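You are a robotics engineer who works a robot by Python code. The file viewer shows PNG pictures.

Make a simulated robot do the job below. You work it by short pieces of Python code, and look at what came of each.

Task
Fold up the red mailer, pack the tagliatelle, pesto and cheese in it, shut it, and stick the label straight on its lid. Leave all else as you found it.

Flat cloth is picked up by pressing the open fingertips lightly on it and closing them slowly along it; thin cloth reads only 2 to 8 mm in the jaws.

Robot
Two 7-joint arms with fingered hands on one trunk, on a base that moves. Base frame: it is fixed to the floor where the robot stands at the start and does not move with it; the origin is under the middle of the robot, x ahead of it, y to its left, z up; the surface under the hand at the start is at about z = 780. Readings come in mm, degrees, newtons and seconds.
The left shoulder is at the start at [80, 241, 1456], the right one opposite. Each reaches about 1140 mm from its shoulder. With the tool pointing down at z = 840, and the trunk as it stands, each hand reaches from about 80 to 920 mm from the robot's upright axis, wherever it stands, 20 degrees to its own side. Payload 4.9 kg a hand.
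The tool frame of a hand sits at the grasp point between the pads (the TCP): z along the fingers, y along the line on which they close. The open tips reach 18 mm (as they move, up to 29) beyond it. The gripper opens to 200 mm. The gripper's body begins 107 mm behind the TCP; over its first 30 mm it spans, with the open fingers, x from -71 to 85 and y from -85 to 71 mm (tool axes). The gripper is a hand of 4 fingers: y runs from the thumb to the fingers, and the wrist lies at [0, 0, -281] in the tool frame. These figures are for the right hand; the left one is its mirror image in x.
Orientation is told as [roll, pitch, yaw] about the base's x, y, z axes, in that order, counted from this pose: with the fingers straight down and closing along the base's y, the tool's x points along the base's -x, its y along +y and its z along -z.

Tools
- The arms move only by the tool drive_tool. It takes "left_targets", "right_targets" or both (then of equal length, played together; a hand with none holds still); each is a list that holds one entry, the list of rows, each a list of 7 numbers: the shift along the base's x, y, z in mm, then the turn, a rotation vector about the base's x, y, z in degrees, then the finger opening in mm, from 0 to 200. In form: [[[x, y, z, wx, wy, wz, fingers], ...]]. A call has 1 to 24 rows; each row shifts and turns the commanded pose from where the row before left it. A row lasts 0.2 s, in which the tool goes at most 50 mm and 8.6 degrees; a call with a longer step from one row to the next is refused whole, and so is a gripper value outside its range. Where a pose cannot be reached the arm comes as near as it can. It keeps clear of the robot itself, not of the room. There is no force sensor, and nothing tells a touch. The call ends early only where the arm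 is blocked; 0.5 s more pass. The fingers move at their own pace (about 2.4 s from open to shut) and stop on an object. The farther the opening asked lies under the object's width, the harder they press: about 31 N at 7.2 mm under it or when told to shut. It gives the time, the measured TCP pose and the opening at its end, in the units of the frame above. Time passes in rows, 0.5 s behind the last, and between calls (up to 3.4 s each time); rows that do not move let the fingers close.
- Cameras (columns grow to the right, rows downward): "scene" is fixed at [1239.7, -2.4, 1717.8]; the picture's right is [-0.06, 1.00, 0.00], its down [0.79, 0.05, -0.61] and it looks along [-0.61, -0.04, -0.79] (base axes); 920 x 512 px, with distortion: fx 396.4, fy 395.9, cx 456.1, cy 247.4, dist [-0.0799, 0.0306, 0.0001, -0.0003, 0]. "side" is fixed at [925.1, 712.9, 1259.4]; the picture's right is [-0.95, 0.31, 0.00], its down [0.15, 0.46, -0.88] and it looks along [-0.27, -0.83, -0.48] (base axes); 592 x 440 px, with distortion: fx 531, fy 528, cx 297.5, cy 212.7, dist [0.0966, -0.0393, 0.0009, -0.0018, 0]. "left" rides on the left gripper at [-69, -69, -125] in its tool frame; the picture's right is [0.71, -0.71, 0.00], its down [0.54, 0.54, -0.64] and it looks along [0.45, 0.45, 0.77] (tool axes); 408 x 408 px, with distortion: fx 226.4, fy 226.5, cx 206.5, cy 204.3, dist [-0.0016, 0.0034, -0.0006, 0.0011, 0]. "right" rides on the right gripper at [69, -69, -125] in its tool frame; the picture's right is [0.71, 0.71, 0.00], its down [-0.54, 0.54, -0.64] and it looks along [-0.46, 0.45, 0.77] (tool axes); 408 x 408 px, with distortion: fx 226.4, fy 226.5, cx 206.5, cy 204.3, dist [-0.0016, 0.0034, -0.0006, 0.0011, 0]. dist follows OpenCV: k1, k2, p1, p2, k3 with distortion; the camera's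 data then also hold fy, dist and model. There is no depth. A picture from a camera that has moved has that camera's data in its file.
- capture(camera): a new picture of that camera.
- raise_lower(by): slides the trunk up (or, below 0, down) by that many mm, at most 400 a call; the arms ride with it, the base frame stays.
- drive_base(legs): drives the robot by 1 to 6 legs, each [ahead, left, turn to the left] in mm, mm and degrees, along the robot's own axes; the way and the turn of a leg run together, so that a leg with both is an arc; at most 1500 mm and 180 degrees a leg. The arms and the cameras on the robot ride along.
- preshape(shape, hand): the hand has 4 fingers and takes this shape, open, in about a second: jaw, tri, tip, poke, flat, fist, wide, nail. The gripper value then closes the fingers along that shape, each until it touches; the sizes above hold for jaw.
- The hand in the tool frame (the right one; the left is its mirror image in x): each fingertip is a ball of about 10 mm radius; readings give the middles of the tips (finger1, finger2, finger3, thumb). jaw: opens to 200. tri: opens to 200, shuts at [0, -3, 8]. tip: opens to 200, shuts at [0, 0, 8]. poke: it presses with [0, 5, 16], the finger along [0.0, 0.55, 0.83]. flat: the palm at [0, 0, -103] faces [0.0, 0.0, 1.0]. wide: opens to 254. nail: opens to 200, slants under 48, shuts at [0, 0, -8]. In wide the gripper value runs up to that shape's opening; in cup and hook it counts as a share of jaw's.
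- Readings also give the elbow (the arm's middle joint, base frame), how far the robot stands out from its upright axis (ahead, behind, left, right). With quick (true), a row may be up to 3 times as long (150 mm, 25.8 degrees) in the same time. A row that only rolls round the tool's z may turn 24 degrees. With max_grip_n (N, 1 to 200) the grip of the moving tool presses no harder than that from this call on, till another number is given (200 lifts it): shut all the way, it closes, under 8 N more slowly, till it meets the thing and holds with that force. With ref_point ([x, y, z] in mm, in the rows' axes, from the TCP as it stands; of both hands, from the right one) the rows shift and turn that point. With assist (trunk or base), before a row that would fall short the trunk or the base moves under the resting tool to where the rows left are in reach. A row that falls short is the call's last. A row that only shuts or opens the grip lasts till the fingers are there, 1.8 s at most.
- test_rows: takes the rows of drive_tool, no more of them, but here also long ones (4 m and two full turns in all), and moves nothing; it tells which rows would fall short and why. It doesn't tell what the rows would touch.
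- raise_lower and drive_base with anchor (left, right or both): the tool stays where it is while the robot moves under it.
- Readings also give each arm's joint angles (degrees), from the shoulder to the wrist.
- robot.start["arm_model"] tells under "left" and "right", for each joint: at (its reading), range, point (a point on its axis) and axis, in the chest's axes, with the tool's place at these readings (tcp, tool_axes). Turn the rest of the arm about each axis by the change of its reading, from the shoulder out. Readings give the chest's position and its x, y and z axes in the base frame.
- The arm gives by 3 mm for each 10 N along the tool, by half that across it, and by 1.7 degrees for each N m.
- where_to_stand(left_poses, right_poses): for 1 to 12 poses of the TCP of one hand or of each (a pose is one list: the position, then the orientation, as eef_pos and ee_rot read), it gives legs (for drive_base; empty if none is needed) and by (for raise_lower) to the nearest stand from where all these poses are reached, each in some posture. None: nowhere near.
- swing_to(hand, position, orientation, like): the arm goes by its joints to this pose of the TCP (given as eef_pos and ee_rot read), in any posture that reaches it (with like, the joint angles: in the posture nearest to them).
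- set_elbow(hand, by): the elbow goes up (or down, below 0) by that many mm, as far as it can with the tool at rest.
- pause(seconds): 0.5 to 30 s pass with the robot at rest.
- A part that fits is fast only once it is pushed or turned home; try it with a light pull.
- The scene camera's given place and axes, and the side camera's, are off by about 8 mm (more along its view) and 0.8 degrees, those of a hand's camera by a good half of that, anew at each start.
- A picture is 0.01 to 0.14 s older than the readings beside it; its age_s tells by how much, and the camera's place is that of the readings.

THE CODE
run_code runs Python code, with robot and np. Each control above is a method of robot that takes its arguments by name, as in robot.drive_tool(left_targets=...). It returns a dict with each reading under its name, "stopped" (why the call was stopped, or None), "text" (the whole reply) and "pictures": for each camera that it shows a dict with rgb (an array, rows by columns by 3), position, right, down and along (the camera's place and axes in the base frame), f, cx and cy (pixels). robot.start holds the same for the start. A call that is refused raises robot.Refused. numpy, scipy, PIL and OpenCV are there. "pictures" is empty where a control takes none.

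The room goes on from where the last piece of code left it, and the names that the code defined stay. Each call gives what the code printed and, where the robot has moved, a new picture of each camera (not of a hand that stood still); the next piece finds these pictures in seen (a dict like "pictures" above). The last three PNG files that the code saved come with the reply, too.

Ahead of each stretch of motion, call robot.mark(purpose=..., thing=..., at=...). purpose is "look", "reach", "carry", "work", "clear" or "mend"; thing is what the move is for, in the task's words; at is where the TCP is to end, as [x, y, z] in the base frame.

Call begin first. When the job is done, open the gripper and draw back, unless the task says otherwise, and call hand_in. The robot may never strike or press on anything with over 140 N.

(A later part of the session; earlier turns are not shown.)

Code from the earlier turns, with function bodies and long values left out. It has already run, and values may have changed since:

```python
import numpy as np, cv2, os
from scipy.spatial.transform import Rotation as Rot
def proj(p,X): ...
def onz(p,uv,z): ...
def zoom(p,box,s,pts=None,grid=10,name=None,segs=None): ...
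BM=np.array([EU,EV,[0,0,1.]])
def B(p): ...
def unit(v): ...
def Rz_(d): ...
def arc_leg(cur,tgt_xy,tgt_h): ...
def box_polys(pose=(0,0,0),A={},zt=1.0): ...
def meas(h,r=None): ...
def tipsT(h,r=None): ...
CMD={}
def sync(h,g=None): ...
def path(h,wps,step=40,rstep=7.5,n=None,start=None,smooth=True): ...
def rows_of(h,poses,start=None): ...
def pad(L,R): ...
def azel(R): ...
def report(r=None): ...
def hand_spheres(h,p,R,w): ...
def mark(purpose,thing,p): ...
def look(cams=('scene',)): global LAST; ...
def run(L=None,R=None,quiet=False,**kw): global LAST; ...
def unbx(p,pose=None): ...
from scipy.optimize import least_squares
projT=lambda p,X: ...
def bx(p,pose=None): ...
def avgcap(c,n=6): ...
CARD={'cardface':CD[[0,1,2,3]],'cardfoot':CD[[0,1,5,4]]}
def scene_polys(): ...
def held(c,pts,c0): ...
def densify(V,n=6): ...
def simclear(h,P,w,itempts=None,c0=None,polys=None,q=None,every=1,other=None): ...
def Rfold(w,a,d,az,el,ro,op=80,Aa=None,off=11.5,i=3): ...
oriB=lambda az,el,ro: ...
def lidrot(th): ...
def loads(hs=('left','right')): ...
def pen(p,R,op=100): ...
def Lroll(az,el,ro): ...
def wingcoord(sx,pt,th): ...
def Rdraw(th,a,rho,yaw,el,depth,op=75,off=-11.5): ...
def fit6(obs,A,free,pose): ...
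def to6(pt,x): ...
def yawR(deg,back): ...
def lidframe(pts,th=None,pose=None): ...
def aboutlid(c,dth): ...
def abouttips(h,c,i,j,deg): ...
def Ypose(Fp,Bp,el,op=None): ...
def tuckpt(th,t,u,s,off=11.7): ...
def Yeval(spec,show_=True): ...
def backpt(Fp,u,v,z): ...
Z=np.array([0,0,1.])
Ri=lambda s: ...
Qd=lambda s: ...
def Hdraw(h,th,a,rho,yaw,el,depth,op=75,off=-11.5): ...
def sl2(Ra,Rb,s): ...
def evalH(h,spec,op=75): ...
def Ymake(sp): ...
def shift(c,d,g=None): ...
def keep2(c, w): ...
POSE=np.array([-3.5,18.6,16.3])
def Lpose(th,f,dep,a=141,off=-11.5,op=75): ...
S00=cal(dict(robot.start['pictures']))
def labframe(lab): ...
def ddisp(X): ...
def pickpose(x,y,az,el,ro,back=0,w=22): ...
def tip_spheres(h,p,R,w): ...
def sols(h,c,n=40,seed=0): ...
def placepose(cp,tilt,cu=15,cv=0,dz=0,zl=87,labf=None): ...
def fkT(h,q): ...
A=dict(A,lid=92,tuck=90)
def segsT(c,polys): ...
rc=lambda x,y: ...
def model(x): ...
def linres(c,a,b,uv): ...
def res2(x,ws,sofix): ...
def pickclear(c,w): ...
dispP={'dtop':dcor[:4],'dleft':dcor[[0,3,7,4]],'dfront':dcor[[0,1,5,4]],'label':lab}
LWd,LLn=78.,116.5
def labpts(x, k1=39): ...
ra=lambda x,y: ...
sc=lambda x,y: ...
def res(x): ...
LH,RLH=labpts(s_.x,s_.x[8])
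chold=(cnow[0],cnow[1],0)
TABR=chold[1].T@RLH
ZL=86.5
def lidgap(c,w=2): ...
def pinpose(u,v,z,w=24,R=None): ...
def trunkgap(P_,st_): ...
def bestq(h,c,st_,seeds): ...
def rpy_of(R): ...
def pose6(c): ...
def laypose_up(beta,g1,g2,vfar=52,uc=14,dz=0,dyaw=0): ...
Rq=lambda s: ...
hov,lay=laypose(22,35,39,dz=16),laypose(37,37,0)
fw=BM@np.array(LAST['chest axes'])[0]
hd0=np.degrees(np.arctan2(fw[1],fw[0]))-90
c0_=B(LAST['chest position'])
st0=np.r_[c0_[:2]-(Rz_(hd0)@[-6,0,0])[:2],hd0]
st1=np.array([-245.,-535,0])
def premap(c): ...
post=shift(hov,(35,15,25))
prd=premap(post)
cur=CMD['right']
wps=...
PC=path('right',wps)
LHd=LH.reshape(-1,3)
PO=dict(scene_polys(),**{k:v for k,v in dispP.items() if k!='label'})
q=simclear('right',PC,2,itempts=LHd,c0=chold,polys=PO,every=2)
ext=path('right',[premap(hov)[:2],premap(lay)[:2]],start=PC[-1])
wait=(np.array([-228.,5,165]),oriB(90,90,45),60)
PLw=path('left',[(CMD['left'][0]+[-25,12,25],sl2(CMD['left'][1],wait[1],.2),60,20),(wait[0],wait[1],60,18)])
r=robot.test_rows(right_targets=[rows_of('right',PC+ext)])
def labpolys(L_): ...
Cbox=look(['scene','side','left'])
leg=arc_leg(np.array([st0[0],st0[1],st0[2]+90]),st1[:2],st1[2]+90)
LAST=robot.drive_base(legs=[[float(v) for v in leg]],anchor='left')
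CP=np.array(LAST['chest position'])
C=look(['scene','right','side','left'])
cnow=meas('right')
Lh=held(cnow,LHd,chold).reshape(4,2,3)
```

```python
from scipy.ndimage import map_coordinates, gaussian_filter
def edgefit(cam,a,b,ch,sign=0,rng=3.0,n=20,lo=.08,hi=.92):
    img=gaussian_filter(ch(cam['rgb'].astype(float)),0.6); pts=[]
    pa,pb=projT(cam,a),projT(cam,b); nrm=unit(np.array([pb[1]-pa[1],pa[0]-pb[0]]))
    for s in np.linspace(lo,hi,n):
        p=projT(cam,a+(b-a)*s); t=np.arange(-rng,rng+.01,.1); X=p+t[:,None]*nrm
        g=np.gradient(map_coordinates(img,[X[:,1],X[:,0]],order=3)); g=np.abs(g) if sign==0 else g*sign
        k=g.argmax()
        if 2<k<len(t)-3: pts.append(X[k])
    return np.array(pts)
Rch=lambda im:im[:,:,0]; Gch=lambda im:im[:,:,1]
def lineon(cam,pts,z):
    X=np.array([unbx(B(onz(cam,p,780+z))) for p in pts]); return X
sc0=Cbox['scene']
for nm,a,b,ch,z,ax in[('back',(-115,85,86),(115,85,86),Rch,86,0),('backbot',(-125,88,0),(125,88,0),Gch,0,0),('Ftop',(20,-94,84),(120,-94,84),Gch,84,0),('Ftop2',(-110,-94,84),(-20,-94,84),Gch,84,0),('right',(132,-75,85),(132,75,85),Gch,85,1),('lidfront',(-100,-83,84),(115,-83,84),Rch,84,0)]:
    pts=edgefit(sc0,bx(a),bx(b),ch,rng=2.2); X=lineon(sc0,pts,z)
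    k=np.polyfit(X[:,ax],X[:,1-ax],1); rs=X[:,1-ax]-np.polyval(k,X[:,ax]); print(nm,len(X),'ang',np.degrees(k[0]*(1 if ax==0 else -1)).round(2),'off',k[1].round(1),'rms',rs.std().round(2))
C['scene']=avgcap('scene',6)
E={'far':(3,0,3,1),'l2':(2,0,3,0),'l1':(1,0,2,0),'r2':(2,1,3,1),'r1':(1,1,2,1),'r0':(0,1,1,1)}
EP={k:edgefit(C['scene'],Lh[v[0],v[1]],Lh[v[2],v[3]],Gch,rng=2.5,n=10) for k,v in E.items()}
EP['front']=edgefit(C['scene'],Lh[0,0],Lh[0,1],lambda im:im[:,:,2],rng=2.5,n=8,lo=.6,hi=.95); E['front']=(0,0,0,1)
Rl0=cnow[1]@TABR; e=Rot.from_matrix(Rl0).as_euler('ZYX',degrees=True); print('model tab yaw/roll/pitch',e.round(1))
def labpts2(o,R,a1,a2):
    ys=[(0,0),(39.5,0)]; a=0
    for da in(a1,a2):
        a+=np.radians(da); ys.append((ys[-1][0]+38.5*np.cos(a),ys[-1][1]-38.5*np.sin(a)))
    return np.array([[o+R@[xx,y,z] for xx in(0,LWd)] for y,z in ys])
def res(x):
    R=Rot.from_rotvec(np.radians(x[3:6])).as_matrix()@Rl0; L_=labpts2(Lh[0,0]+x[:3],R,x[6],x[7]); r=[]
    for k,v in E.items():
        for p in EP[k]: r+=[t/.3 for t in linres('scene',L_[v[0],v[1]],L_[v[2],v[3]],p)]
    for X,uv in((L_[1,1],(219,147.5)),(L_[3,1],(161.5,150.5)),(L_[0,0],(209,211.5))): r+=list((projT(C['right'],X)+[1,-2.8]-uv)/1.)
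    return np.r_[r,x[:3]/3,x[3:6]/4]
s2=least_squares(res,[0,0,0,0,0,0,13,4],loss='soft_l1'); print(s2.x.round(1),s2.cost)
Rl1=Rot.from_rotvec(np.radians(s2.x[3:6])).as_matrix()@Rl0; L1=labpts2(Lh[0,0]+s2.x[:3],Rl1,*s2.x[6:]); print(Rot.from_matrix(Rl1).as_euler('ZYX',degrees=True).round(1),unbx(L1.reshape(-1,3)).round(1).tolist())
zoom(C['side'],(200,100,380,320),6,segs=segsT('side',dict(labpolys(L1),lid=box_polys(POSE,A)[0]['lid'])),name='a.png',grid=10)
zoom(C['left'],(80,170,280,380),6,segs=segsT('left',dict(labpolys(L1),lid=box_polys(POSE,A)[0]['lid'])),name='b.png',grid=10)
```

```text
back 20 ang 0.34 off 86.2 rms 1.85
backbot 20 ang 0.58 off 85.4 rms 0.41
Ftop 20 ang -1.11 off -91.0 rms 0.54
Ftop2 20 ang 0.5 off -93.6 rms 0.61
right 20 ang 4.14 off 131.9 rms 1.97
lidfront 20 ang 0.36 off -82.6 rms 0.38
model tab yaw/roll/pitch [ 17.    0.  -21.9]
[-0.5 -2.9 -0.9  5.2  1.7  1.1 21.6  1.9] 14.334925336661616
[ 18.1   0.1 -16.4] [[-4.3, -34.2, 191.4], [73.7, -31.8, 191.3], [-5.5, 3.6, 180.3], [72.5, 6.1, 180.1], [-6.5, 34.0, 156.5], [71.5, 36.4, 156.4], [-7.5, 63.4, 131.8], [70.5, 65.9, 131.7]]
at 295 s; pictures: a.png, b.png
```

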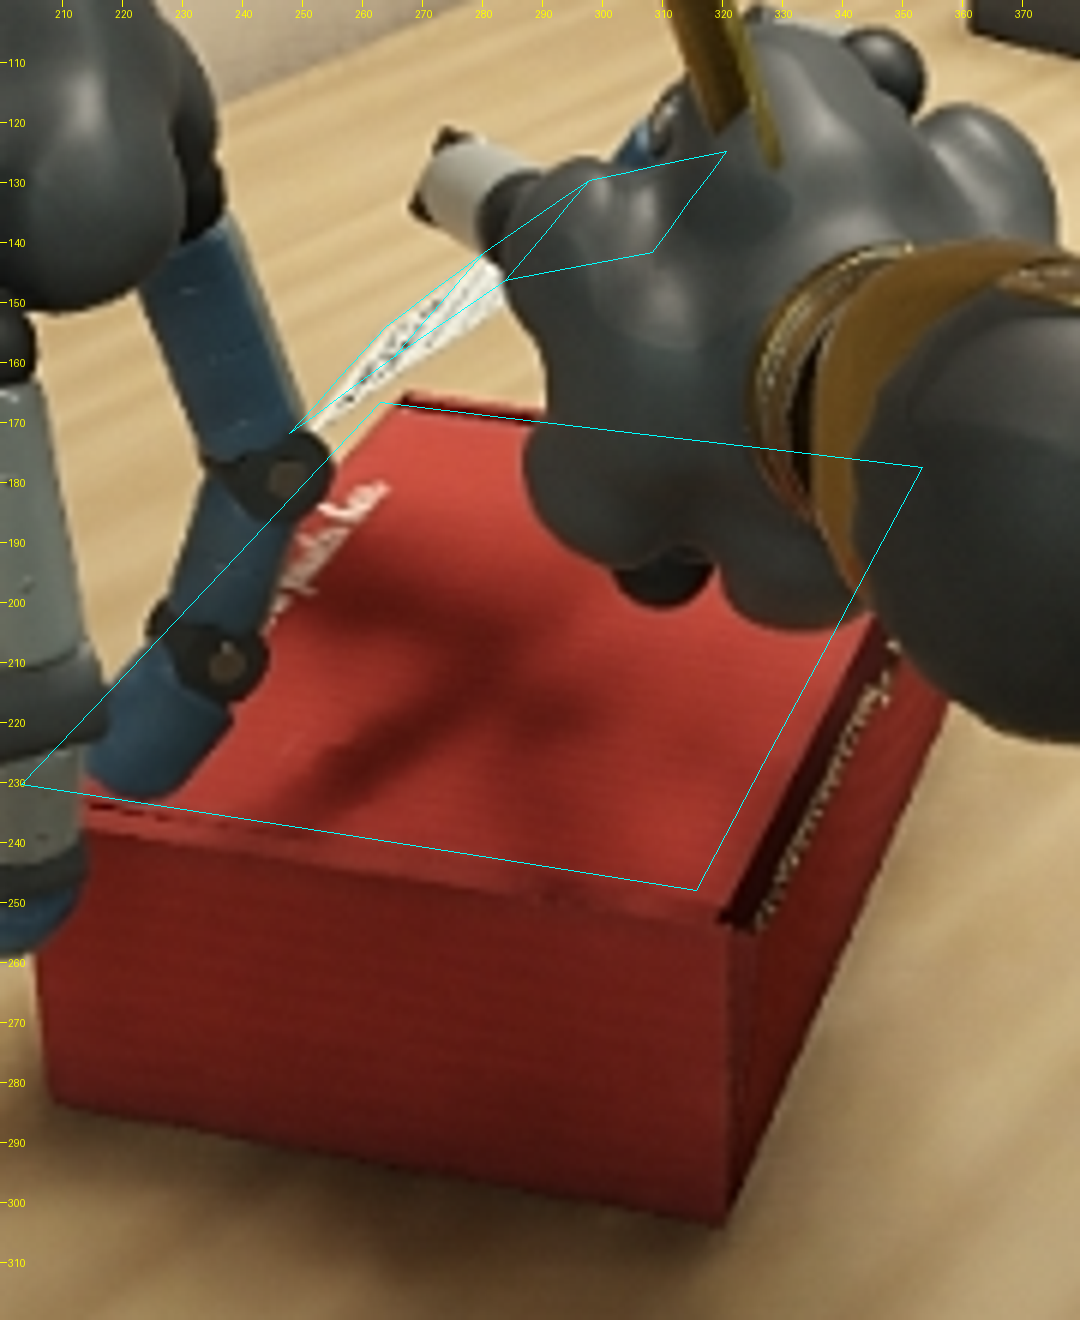

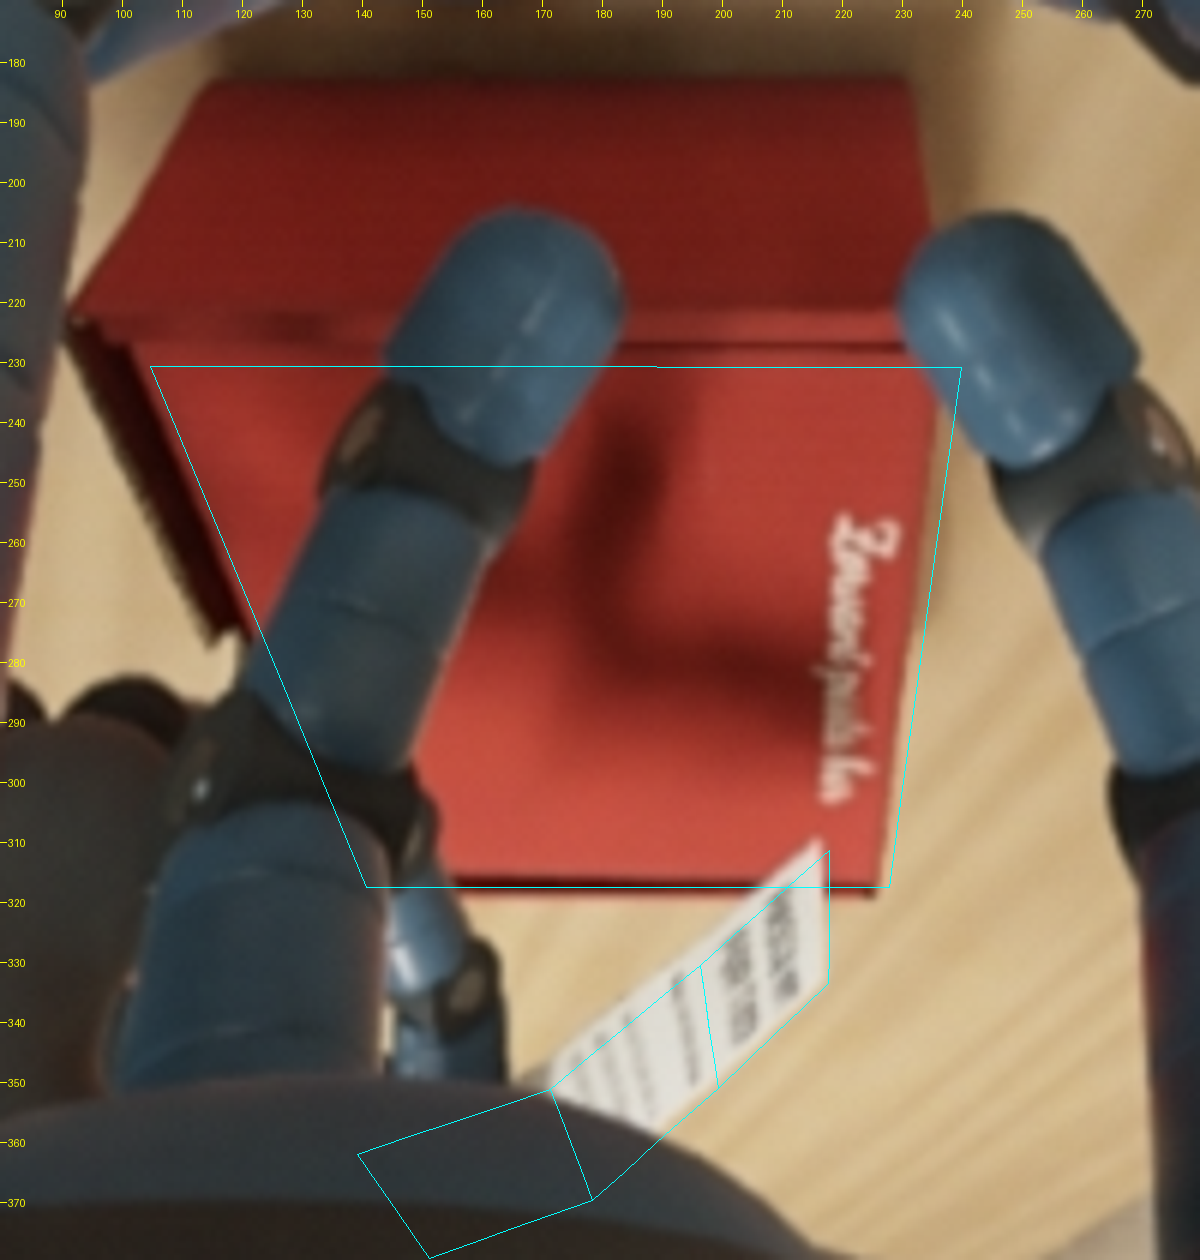

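```python
POSE=np.array([-3.5,17.5,16.7]); U=Rz_(POSE[2])@np.array([1.,0,0]); V=Rz_(POSE[2])@np.array([0,1.,0])
# in-hand tab frame: mean of both fits, pitch as in the first model
Rtab=Rz_(0.7)@Rl0; TABR=cnow[1].T@Rtab; TABo=(Lh[0,0]+s2.x[:3]*0.5-cnow[0])@cnow[1]
def lay2(beta,dv,dh,vfar=51,uc=15):
    Rl=Rz_(POSE[2])@Rot.from_euler('x',-beta,degrees=True).as_matrix(); o=bx((uc-LWd/2,vfar-dv,ZL+dh)); R=Rl@TABR.T
    return (o-R@TABo,R,0)
Ws=[lay2(25,95,78),lay2(27,94,69),lay2(34,95,61),lay2(42,99,52),lay2(48,102,46)]
for c in Ws: print(unbx(c[0]).round(),azel(c[1]),lidgap(c),lidgap(c,14))
PRy=path('right',[(Ws[0][0],Ws[0][1],0,16),(Ws[1][0],Ws[1][1],0,8),(Ws[2][0],Ws[2][1],0,6),(Ws[3][0],Ws[3][1],0,6),(Ws[4][0],Ws[4][1],0,5)],rstep=4.5); print(len(PRy))
simclear('right',PRy,2,polys=CARD,every=3)
ppin=pinpose(15,50,96.5,34); prepin=shift(ppin,(-6,3,30))
PLy=path('left',[(bx((-150,85,160)),ppin[1],34,26),(bx((-50,85,148)),ppin[1],34,26),(prepin[0],ppin[1],34,20)],n=len(PRy)); print(len(PLy))
Lp_,Rp_=pad(PLy,PRy)
def handgap(cl,wl,cr,wr):
    a,b=hand_spheres('left',cl[0],cl[1],wl),hand_spheres('right',cr[0],cr[1],wr); D=np.linalg.norm(a[:,None,:3]-b[None,:,:3],axis=2)-a[:,3:4]-b[None,:,3]; i,j=np.unravel_index(D.argmin(),D.shape); return round(D.min()),int(i),int(j)
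print([handgap(l,50,r,2) for l,r in zip(Lp_,Rp_)],handgap(ppin,34,Ws[-1],14))
r=robot.test_rows(left_targets=[rows_of('left',Lp_)],right_targets=[rows_of('right',Rp_)]); print(r['text'][:400])
```

```text
[ -9. -35. 162.] [ 41.8  12.3 115.1] 33.1 27.4
[ -9. -34. 152.] [ 42.2  13.3 113.3] 24.3 18.5
[ -9. -36. 143.] [ 43.8  16.9 107.1] 17.1 11.2
[ -9. -40. 133.] [46.2 20.7 99.6] 9.6 3.7
[ -9. -44. 126.] [48.4 23.3 93.8] 5.1 -0.7
9
0 [5, -12, 177] [('table', 133), ('tray', 175)] item  arm (659, 'cardface') [-65, -24, 21, 116, -70, -88, -157] 0 [120, -510, 251]
3 [-2, -18, 151] [('table', 109), ('tray', 158)] item  arm (658, 'cardface') [-66, -23, 21, 113, -68, -90, -159] 0 [114, -504, 249]
6 [-1, -23, 135] [('table', 97), ('tray', 165)] item  arm (630, 'cardface') [-78, -24, 30, 114, -59, -98, -169] 0 [129, -472, 252]
8 [1, -27, 126] [('table', 92), ('tray', 168)] item  arm (595, 'cardface') [-91, -27, 38, 114, -50, -105, -172] 0 [150, -432, 261]
11
[(44, 19, 68), (46, 19, 45), (45, 19, 46), (44, 19, 48), (44, 21, 49), (41, 65, 75), (44, 65, 75), (42, 37, 48), (35, 37, 49), (28, 37, 49), (20, 38, 52)] (7, 34, 53)
every row is in reach
left fingertips at the last pose, as now bent (base frame): [[745.0, -11.0, 906.0], [713.0, -57.0, 907.0], [759.0, -89.0, 907.0], [791.0, -43.0, 907.0]]
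right fingertips at the last pose, as now bent (base frame): [[682.0, 15.0, 915.0], [672.0, 22.0, 906.0], [684.0, 25.0, 898.0], [693.0, 19.0, 907.0]]
at 295 s; pictures: scene, side
```

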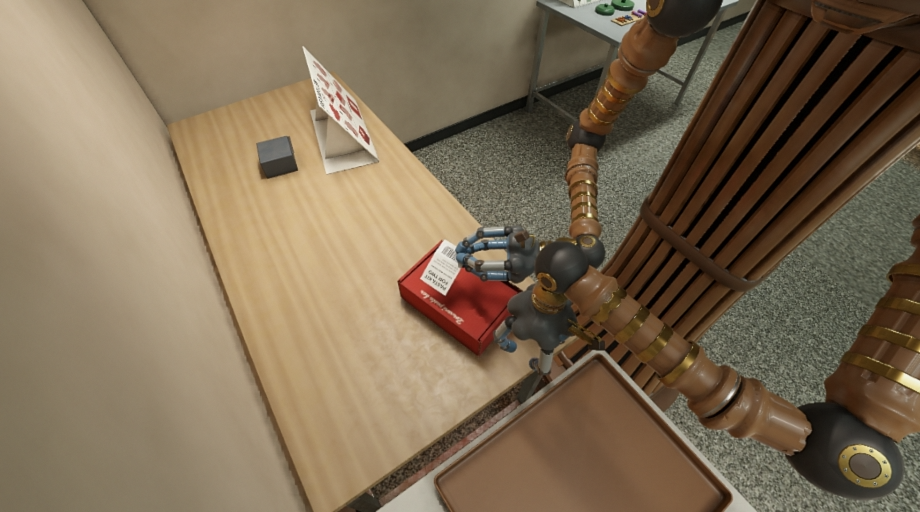

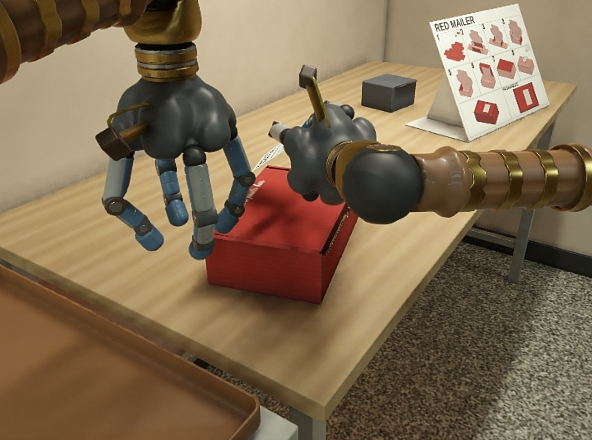

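```python
ppin=pinpose(21,52,96.5,34); prepin=shift(ppin,(-4,3,28))
PLy=path('left',[(bx((-150,87,160)),ppin[1],34,26),(bx((-45,88,148)),ppin[1],34,26),(prepin[0],ppin[1],34,22)])
print(handgap(ppin,34,Ws[-1],14))
mark('carry','label',PRy[-1][0])
run(PLy,PRy)
C=look(['scene','right','side','left'])
cnow=meas('right'); print('right TCP',unbx(cnow[0]).round(1),'gap',lidgap(cnow),'left tips',unbx(tipsT('left')).round(1).tolist())
tgt={'t':np.array([bx(p) for p in[(-24,-65.5,ZL),(54,-65.5,ZL),(54,51,ZL),(-24,51,ZL)]]),'lid':box_polys(POSE,A)[0]['lid']}
zoom(C['scene'],(380,190,540,370),7,segs=segsT('scene',tgt),name='a.png',grid=10)
zoom(C['left'],(60,90,360,370),4.5,segs=segsT('left',tgt),name='b.png',grid=10)
zoom(C['side'],(190,100,380,320),6,segs=segsT('side',tgt),name='c.png',grid=10)
```

```text
(11, 34, 54)
left pos [ -2.8  73.9 132.3] err [ 0.2 -1.1 -0.2] roterr [ 0.   0.2 -0.2] azelroll [ -88.1   89.8 -153.4] w 33.0 q [-11.8, 60.9, -79.0, 63.0, 59.1, -86.0, -45.9] elbow [-387.  -88.  466.]
   tips [[-14.6, 50.9, 123.9], [19.9, 61.6, 124.8], [9.6, 97.0, 123.5], [-26.2, 87.4, 125.1]]
right pos [ -1.4 -29.9 125.8] err [-2.1 -2.7 -0.7] roterr [ 0.2 -0.2 -0. ] azelroll [48.4 23.  93.8] w 21.6 q [-90.3, -26.1, 36.7, 113.9, -51.7, -105.7, -172.1] elbow [ 147. -432.  261.]
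   tips [[5.6, -26.3, 134.4], [8.3, -36.0, 125.1], [-2.3, -31.3, 116.9], [-6.5, -21.8, 125.1]]
t 298.6 stopped None chest z 1455.7 {"left joints allow a turn about the tool's z of": [130.0, -240.0], "right joints allow a turn about the tool's z of": [350.0, 0.0]}
right TCP [-11.6 -46.  125.8] gap 4.2 left tips [[-1.0, 35.1, 123.9], [35.1, 35.5, 124.8], [35.4, 72.4, 123.5], [-1.7, 73.5, 125.1]]
at 299 s; pictures: scene, right, left, side, a.png, b.png, c.png
```

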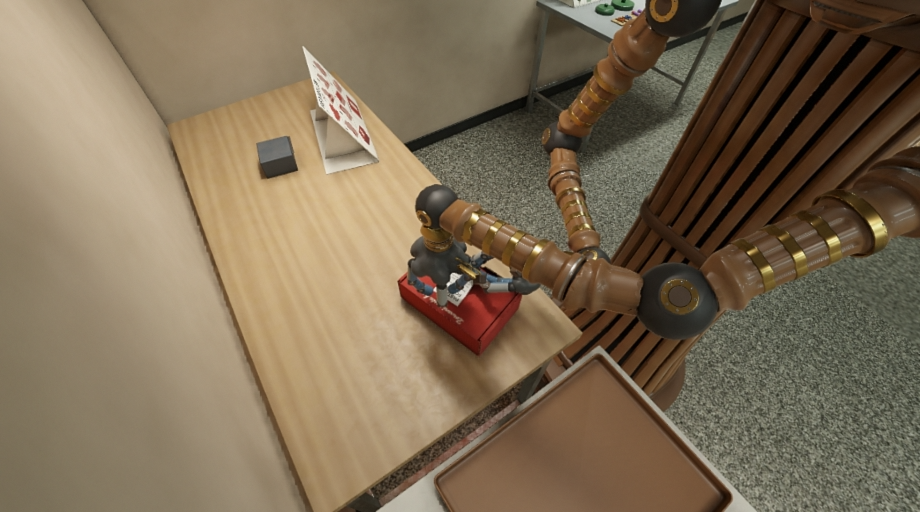

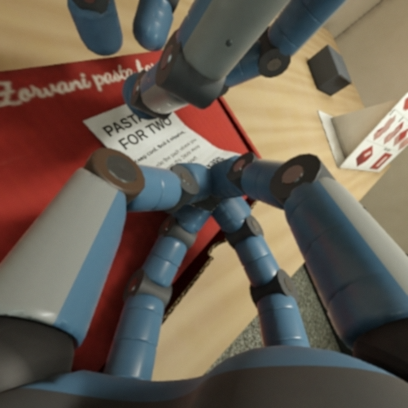

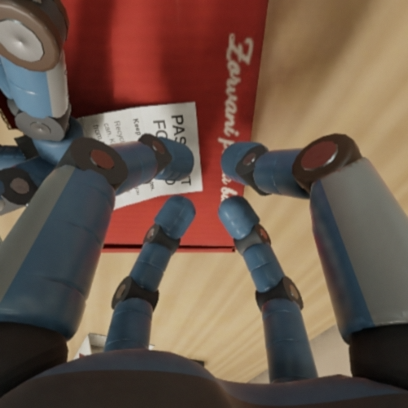

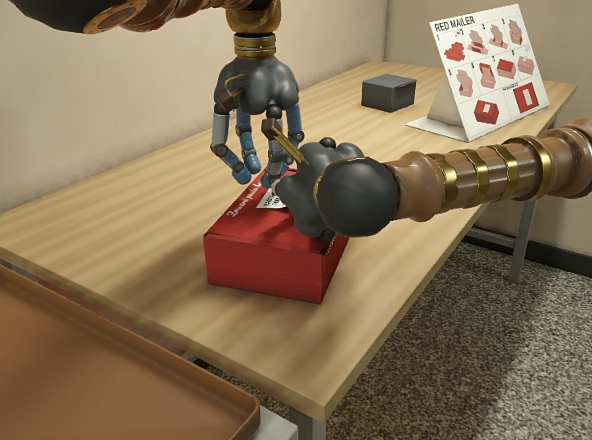

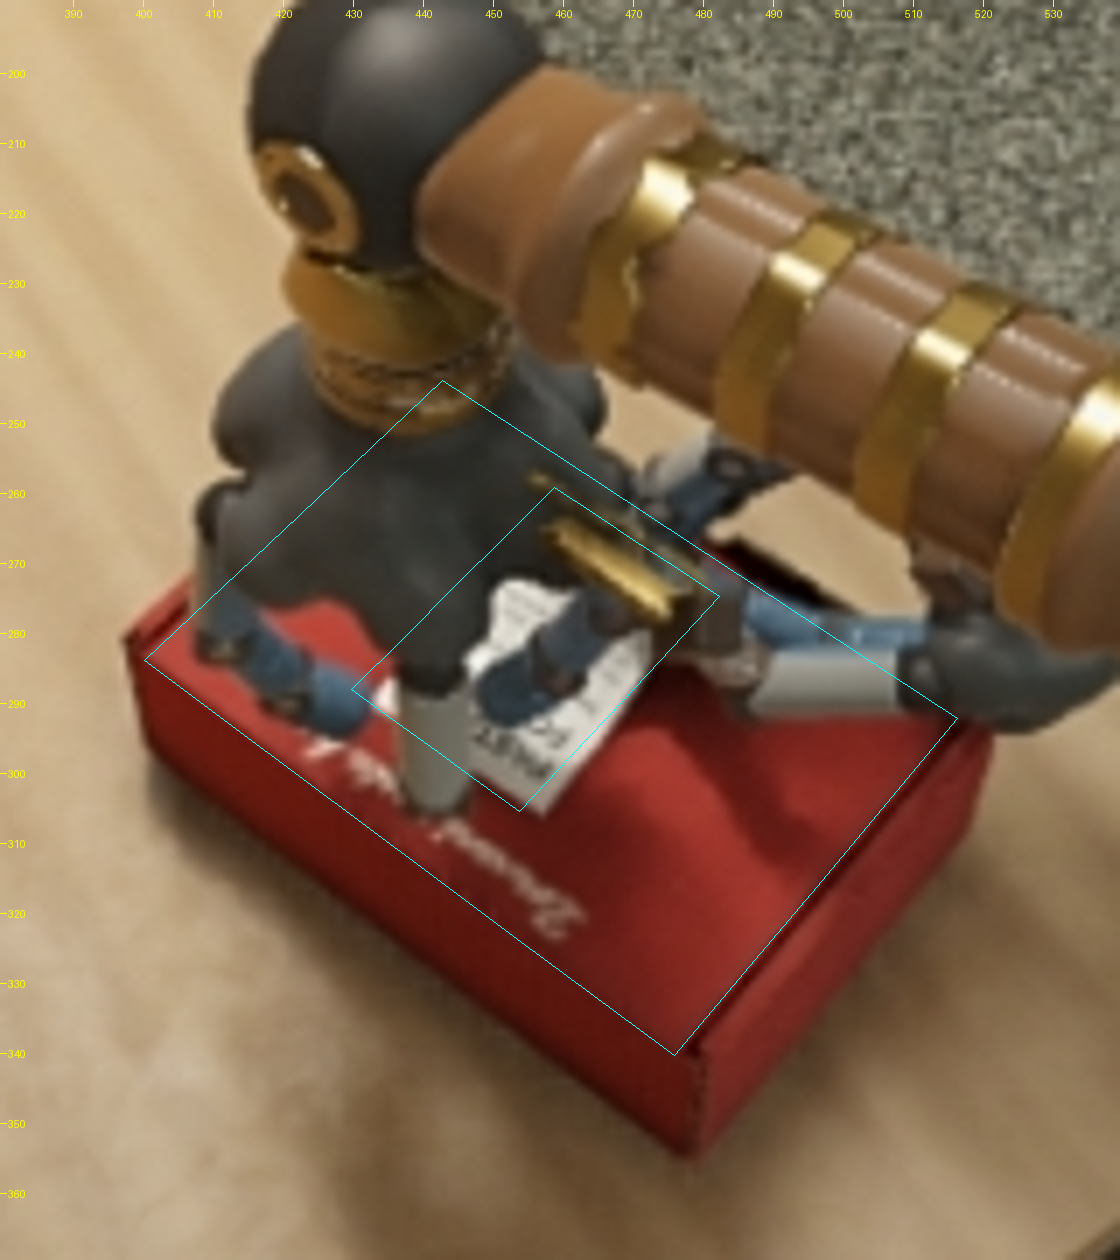

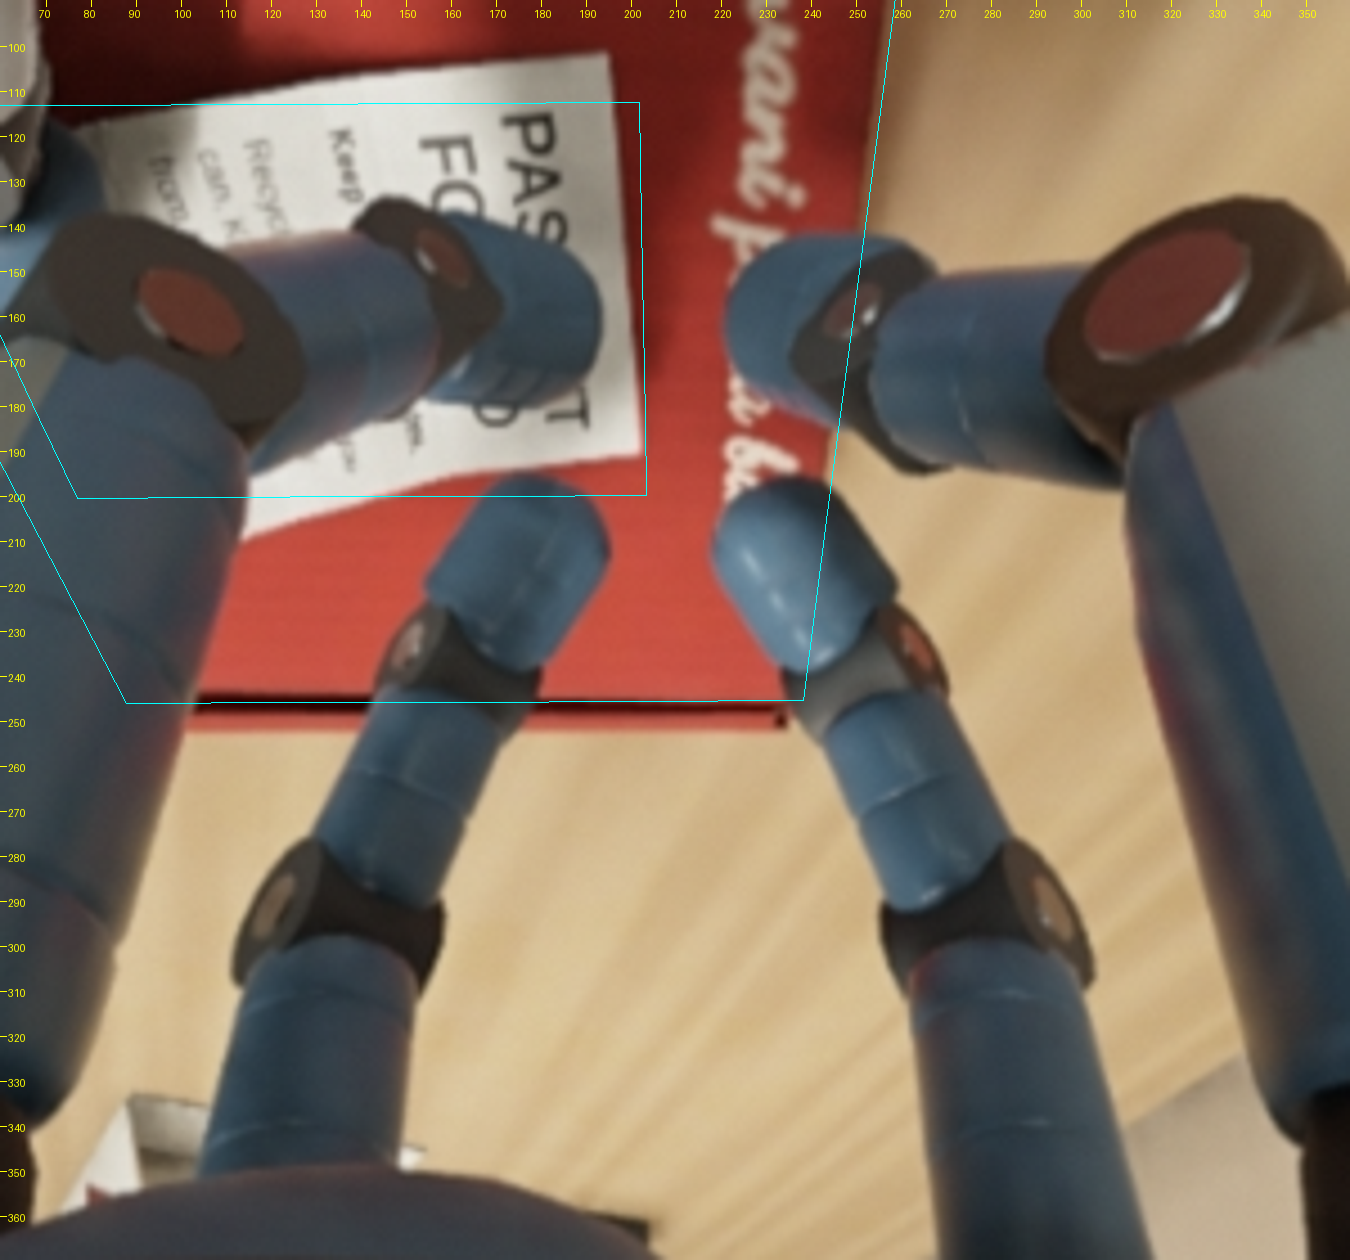

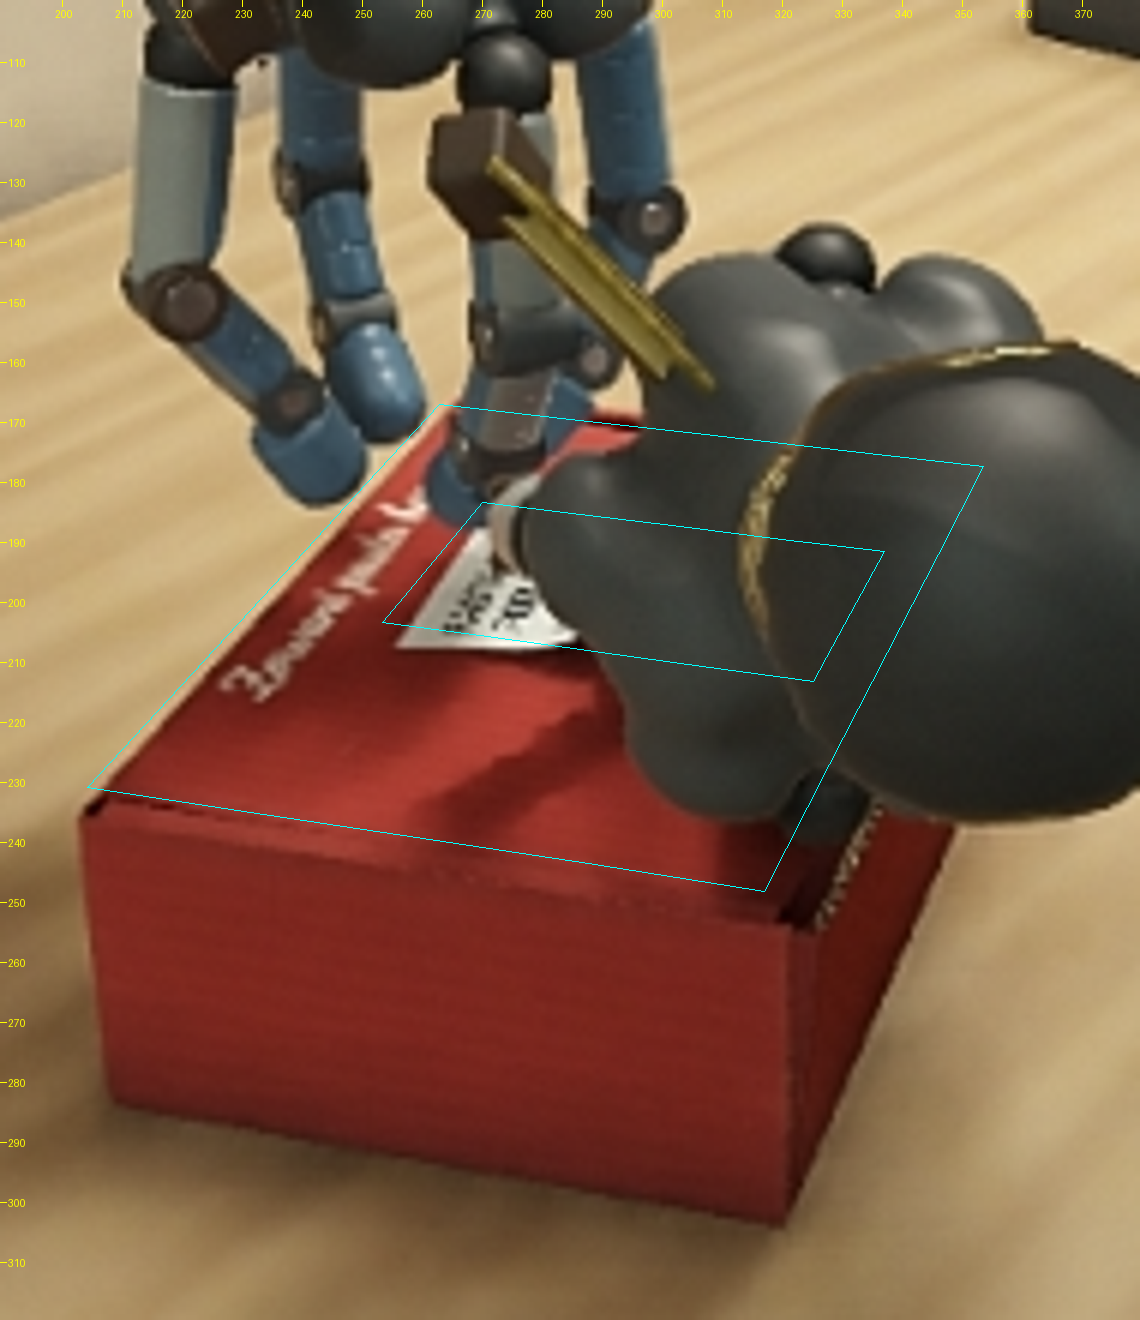

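```python
def onlid(cam,uv,z=ZL): return unbx(B(onz(C[cam],uv,780+z)))
def fitline(cam,p0,p1,ch,rng=2.5,n=12):
    a,b=B(onz(C[cam],p0,780+ZL)),B(onz(C[cam],p1,780+ZL)); pts=edgefit(C[cam],a,b,ch,rng=rng,n=n,lo=0.03,hi=.97); X=lineon(C[cam],pts,ZL)[:,:2]
    m=X.mean(0); d=np.linalg.svd(X-m)[2][0]; a_=(np.degrees(np.arctan2(d[1],d[0]))+45)%90-45
    return round(a_,2),m.round(1).tolist(),round(float(((X-m)@[-d[1],d[0]]).std()),2)
C['left']=avgcap('left',3); C['right']=avgcap('right',3)
print('L far edge',fitline('left',(195,103),(201.8,189),Gch))
print('L lid back',fitline('left',(267,10),(251,138),Gch,rng=4))
print('L lid right',fitline('left',(106,243.5),(140,243.8),Rch),fitline('left',(183,243.8),(228,244),Rch))
print('L label left side',fitline('left',(140,106.5),(192,101.5),Gch),'right side',fitline('left',(160,194),(200,190.5),Gch))
print(onlid('left',(195,101.5)).round(1),onlid('left',(202,190.5)).round(1))
zoom(C['right'],(0,30,300,200),4.6,segs=segsT('right',tgt),name='a.png',grid=10)
```

```text
L far edge (np.float64(3.07), [5.8, 48.4], 0.06)
L lid back (np.float64(-0.1), [-41.5, 87.1], 0.08)
L lid right (np.float64(-1.59), [115.1, -37.6], 0.1) (np.float64(-2.13), [118.2, 52.6], 0.17)
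L label left side (np.float64(4.54), [-29.7, 26.6], 0.05) right side (np.float64(7.84), [46.1, 30.2], 0.13)
[-31.2  46.5  86.5] [43.5 50.  86.5]
at 299 s; pictures: a.png
```

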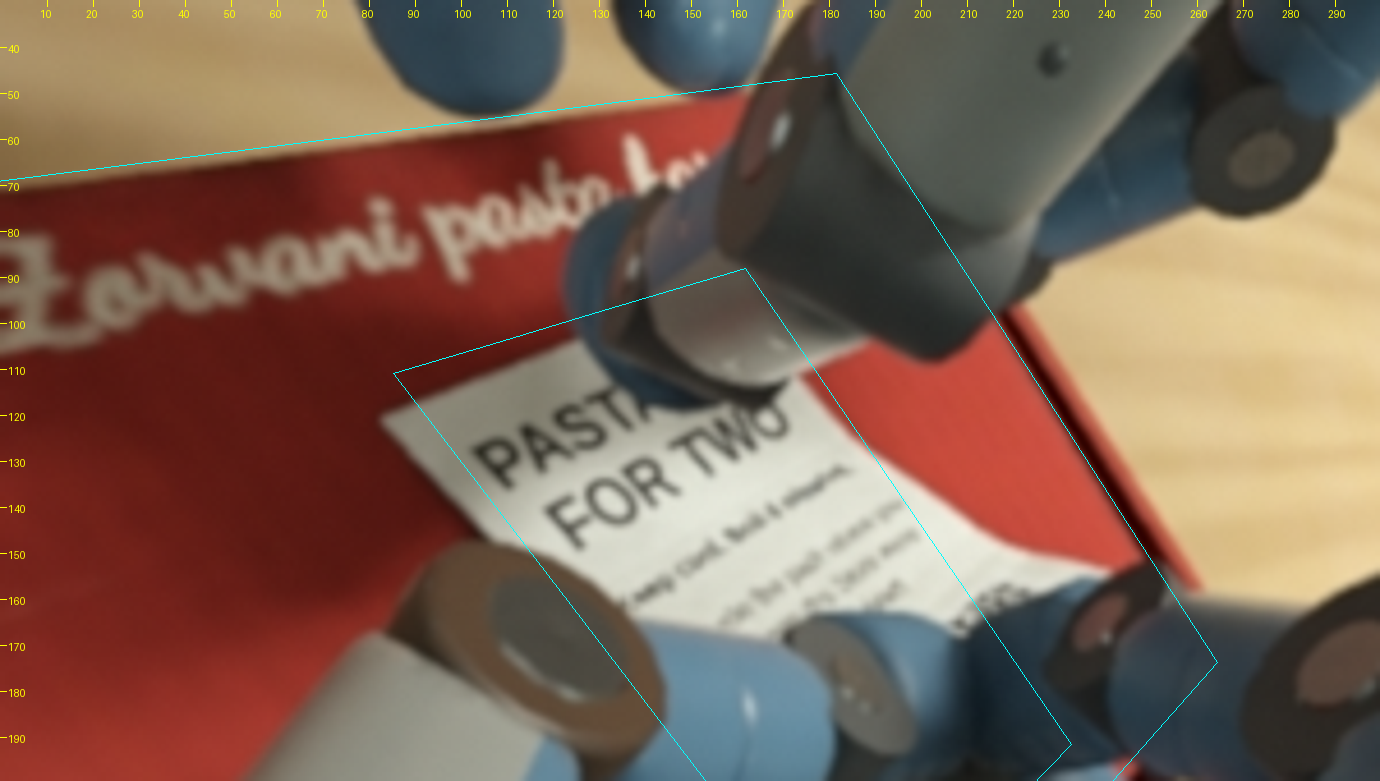

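```python
c=CMD['right']; piv=c[0]+8*c[1][:,2]
def yawed(c,deg,d): Q=Rz_(deg); return (piv+Q@(c[0]-piv)+d[0]*U+d[1]*V+d[2]*Z,Q@c[1],c[2])
PRc=[yawed(c,-1.5,(1.5,1,0)),yawed(c,-3.0,(3,2,0))]
cl=CMD['left']; PLc=[shift(cl,(1.5,-1,-5)),shift(cl,(3,-2,-10))]
r=robot.test_rows(right_targets=[rows_of('right',PRc)]); print(r['text'][:100])
mark('carry','label',PRc[-1][0])
run(PLc,PRc)
C=look(['scene','right','side','left'])
cnow=meas('right'); print('right TCP',unbx(cnow[0]).round(1),'gap',lidgap(cnow),'left tips',unbx(tipsT('left')).round(1).tolist())
zoom(C['left'],(60,60,300,280),5.5,segs=segsT('left',tgt),name='b.png',grid=10)
zoom(C['right'],(0,30,300,200),4.6,segs=segsT('right',tgt),name='a.png',grid=10)
```

```text
every row is in reach
right fingertips at the last pose, as now bent (base frame): [[680.0, 12.0, 91
left pos [  1.   74.3 121.8] err [ 0.6  0.2 -0.7] roterr [-0.1  0.3 -0.2] azelroll [-106.5   89.7 -135. ] w 33.0 q [-12.8, 60.5, -78.9, 61.2, 58.9, -85.0, -46.5] elbow [-379.  -90.  460.]
   tips [[-10.8, 51.1, 113.5], [23.7, 61.9, 114.3], [13.4, 97.3, 112.9], [-22.4, 87.7, 114.6]]
right pos [  0.  -26.2 126.7] err [-2.8 -2.   0.2] roterr [ 0.  -0.1 -0.1] azelroll [51.5 23.2 93.8] w 20.8 q [-90.0, -23.9, 38.5, 112.7, -52.3, -106.7, -172.7] elbow [ 134. -435.  255.]
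   tips [[7.2, -22.9, 135.3], [9.3, -32.8, 126.0], [-1.0, -27.5, 117.8], [-4.7, -17.8, 126.0]]
t 299.6 stopped None chest z 1455.7 {"left joints allow a turn about the tool's z of": [130.0, -240.0], "right joints allow a turn about the tool's z of": [350.0, 0.0]}
right TCP [ -9.2 -42.9 126.7] gap 5.3 left tips [[2.7, 34.3, 113.5], [38.8, 34.7, 114.3], [39.1, 71.6, 112.9], [2.1, 72.7, 114.6]]
at 300 s; pictures: scene, right, left, side, b.png, a.png
```

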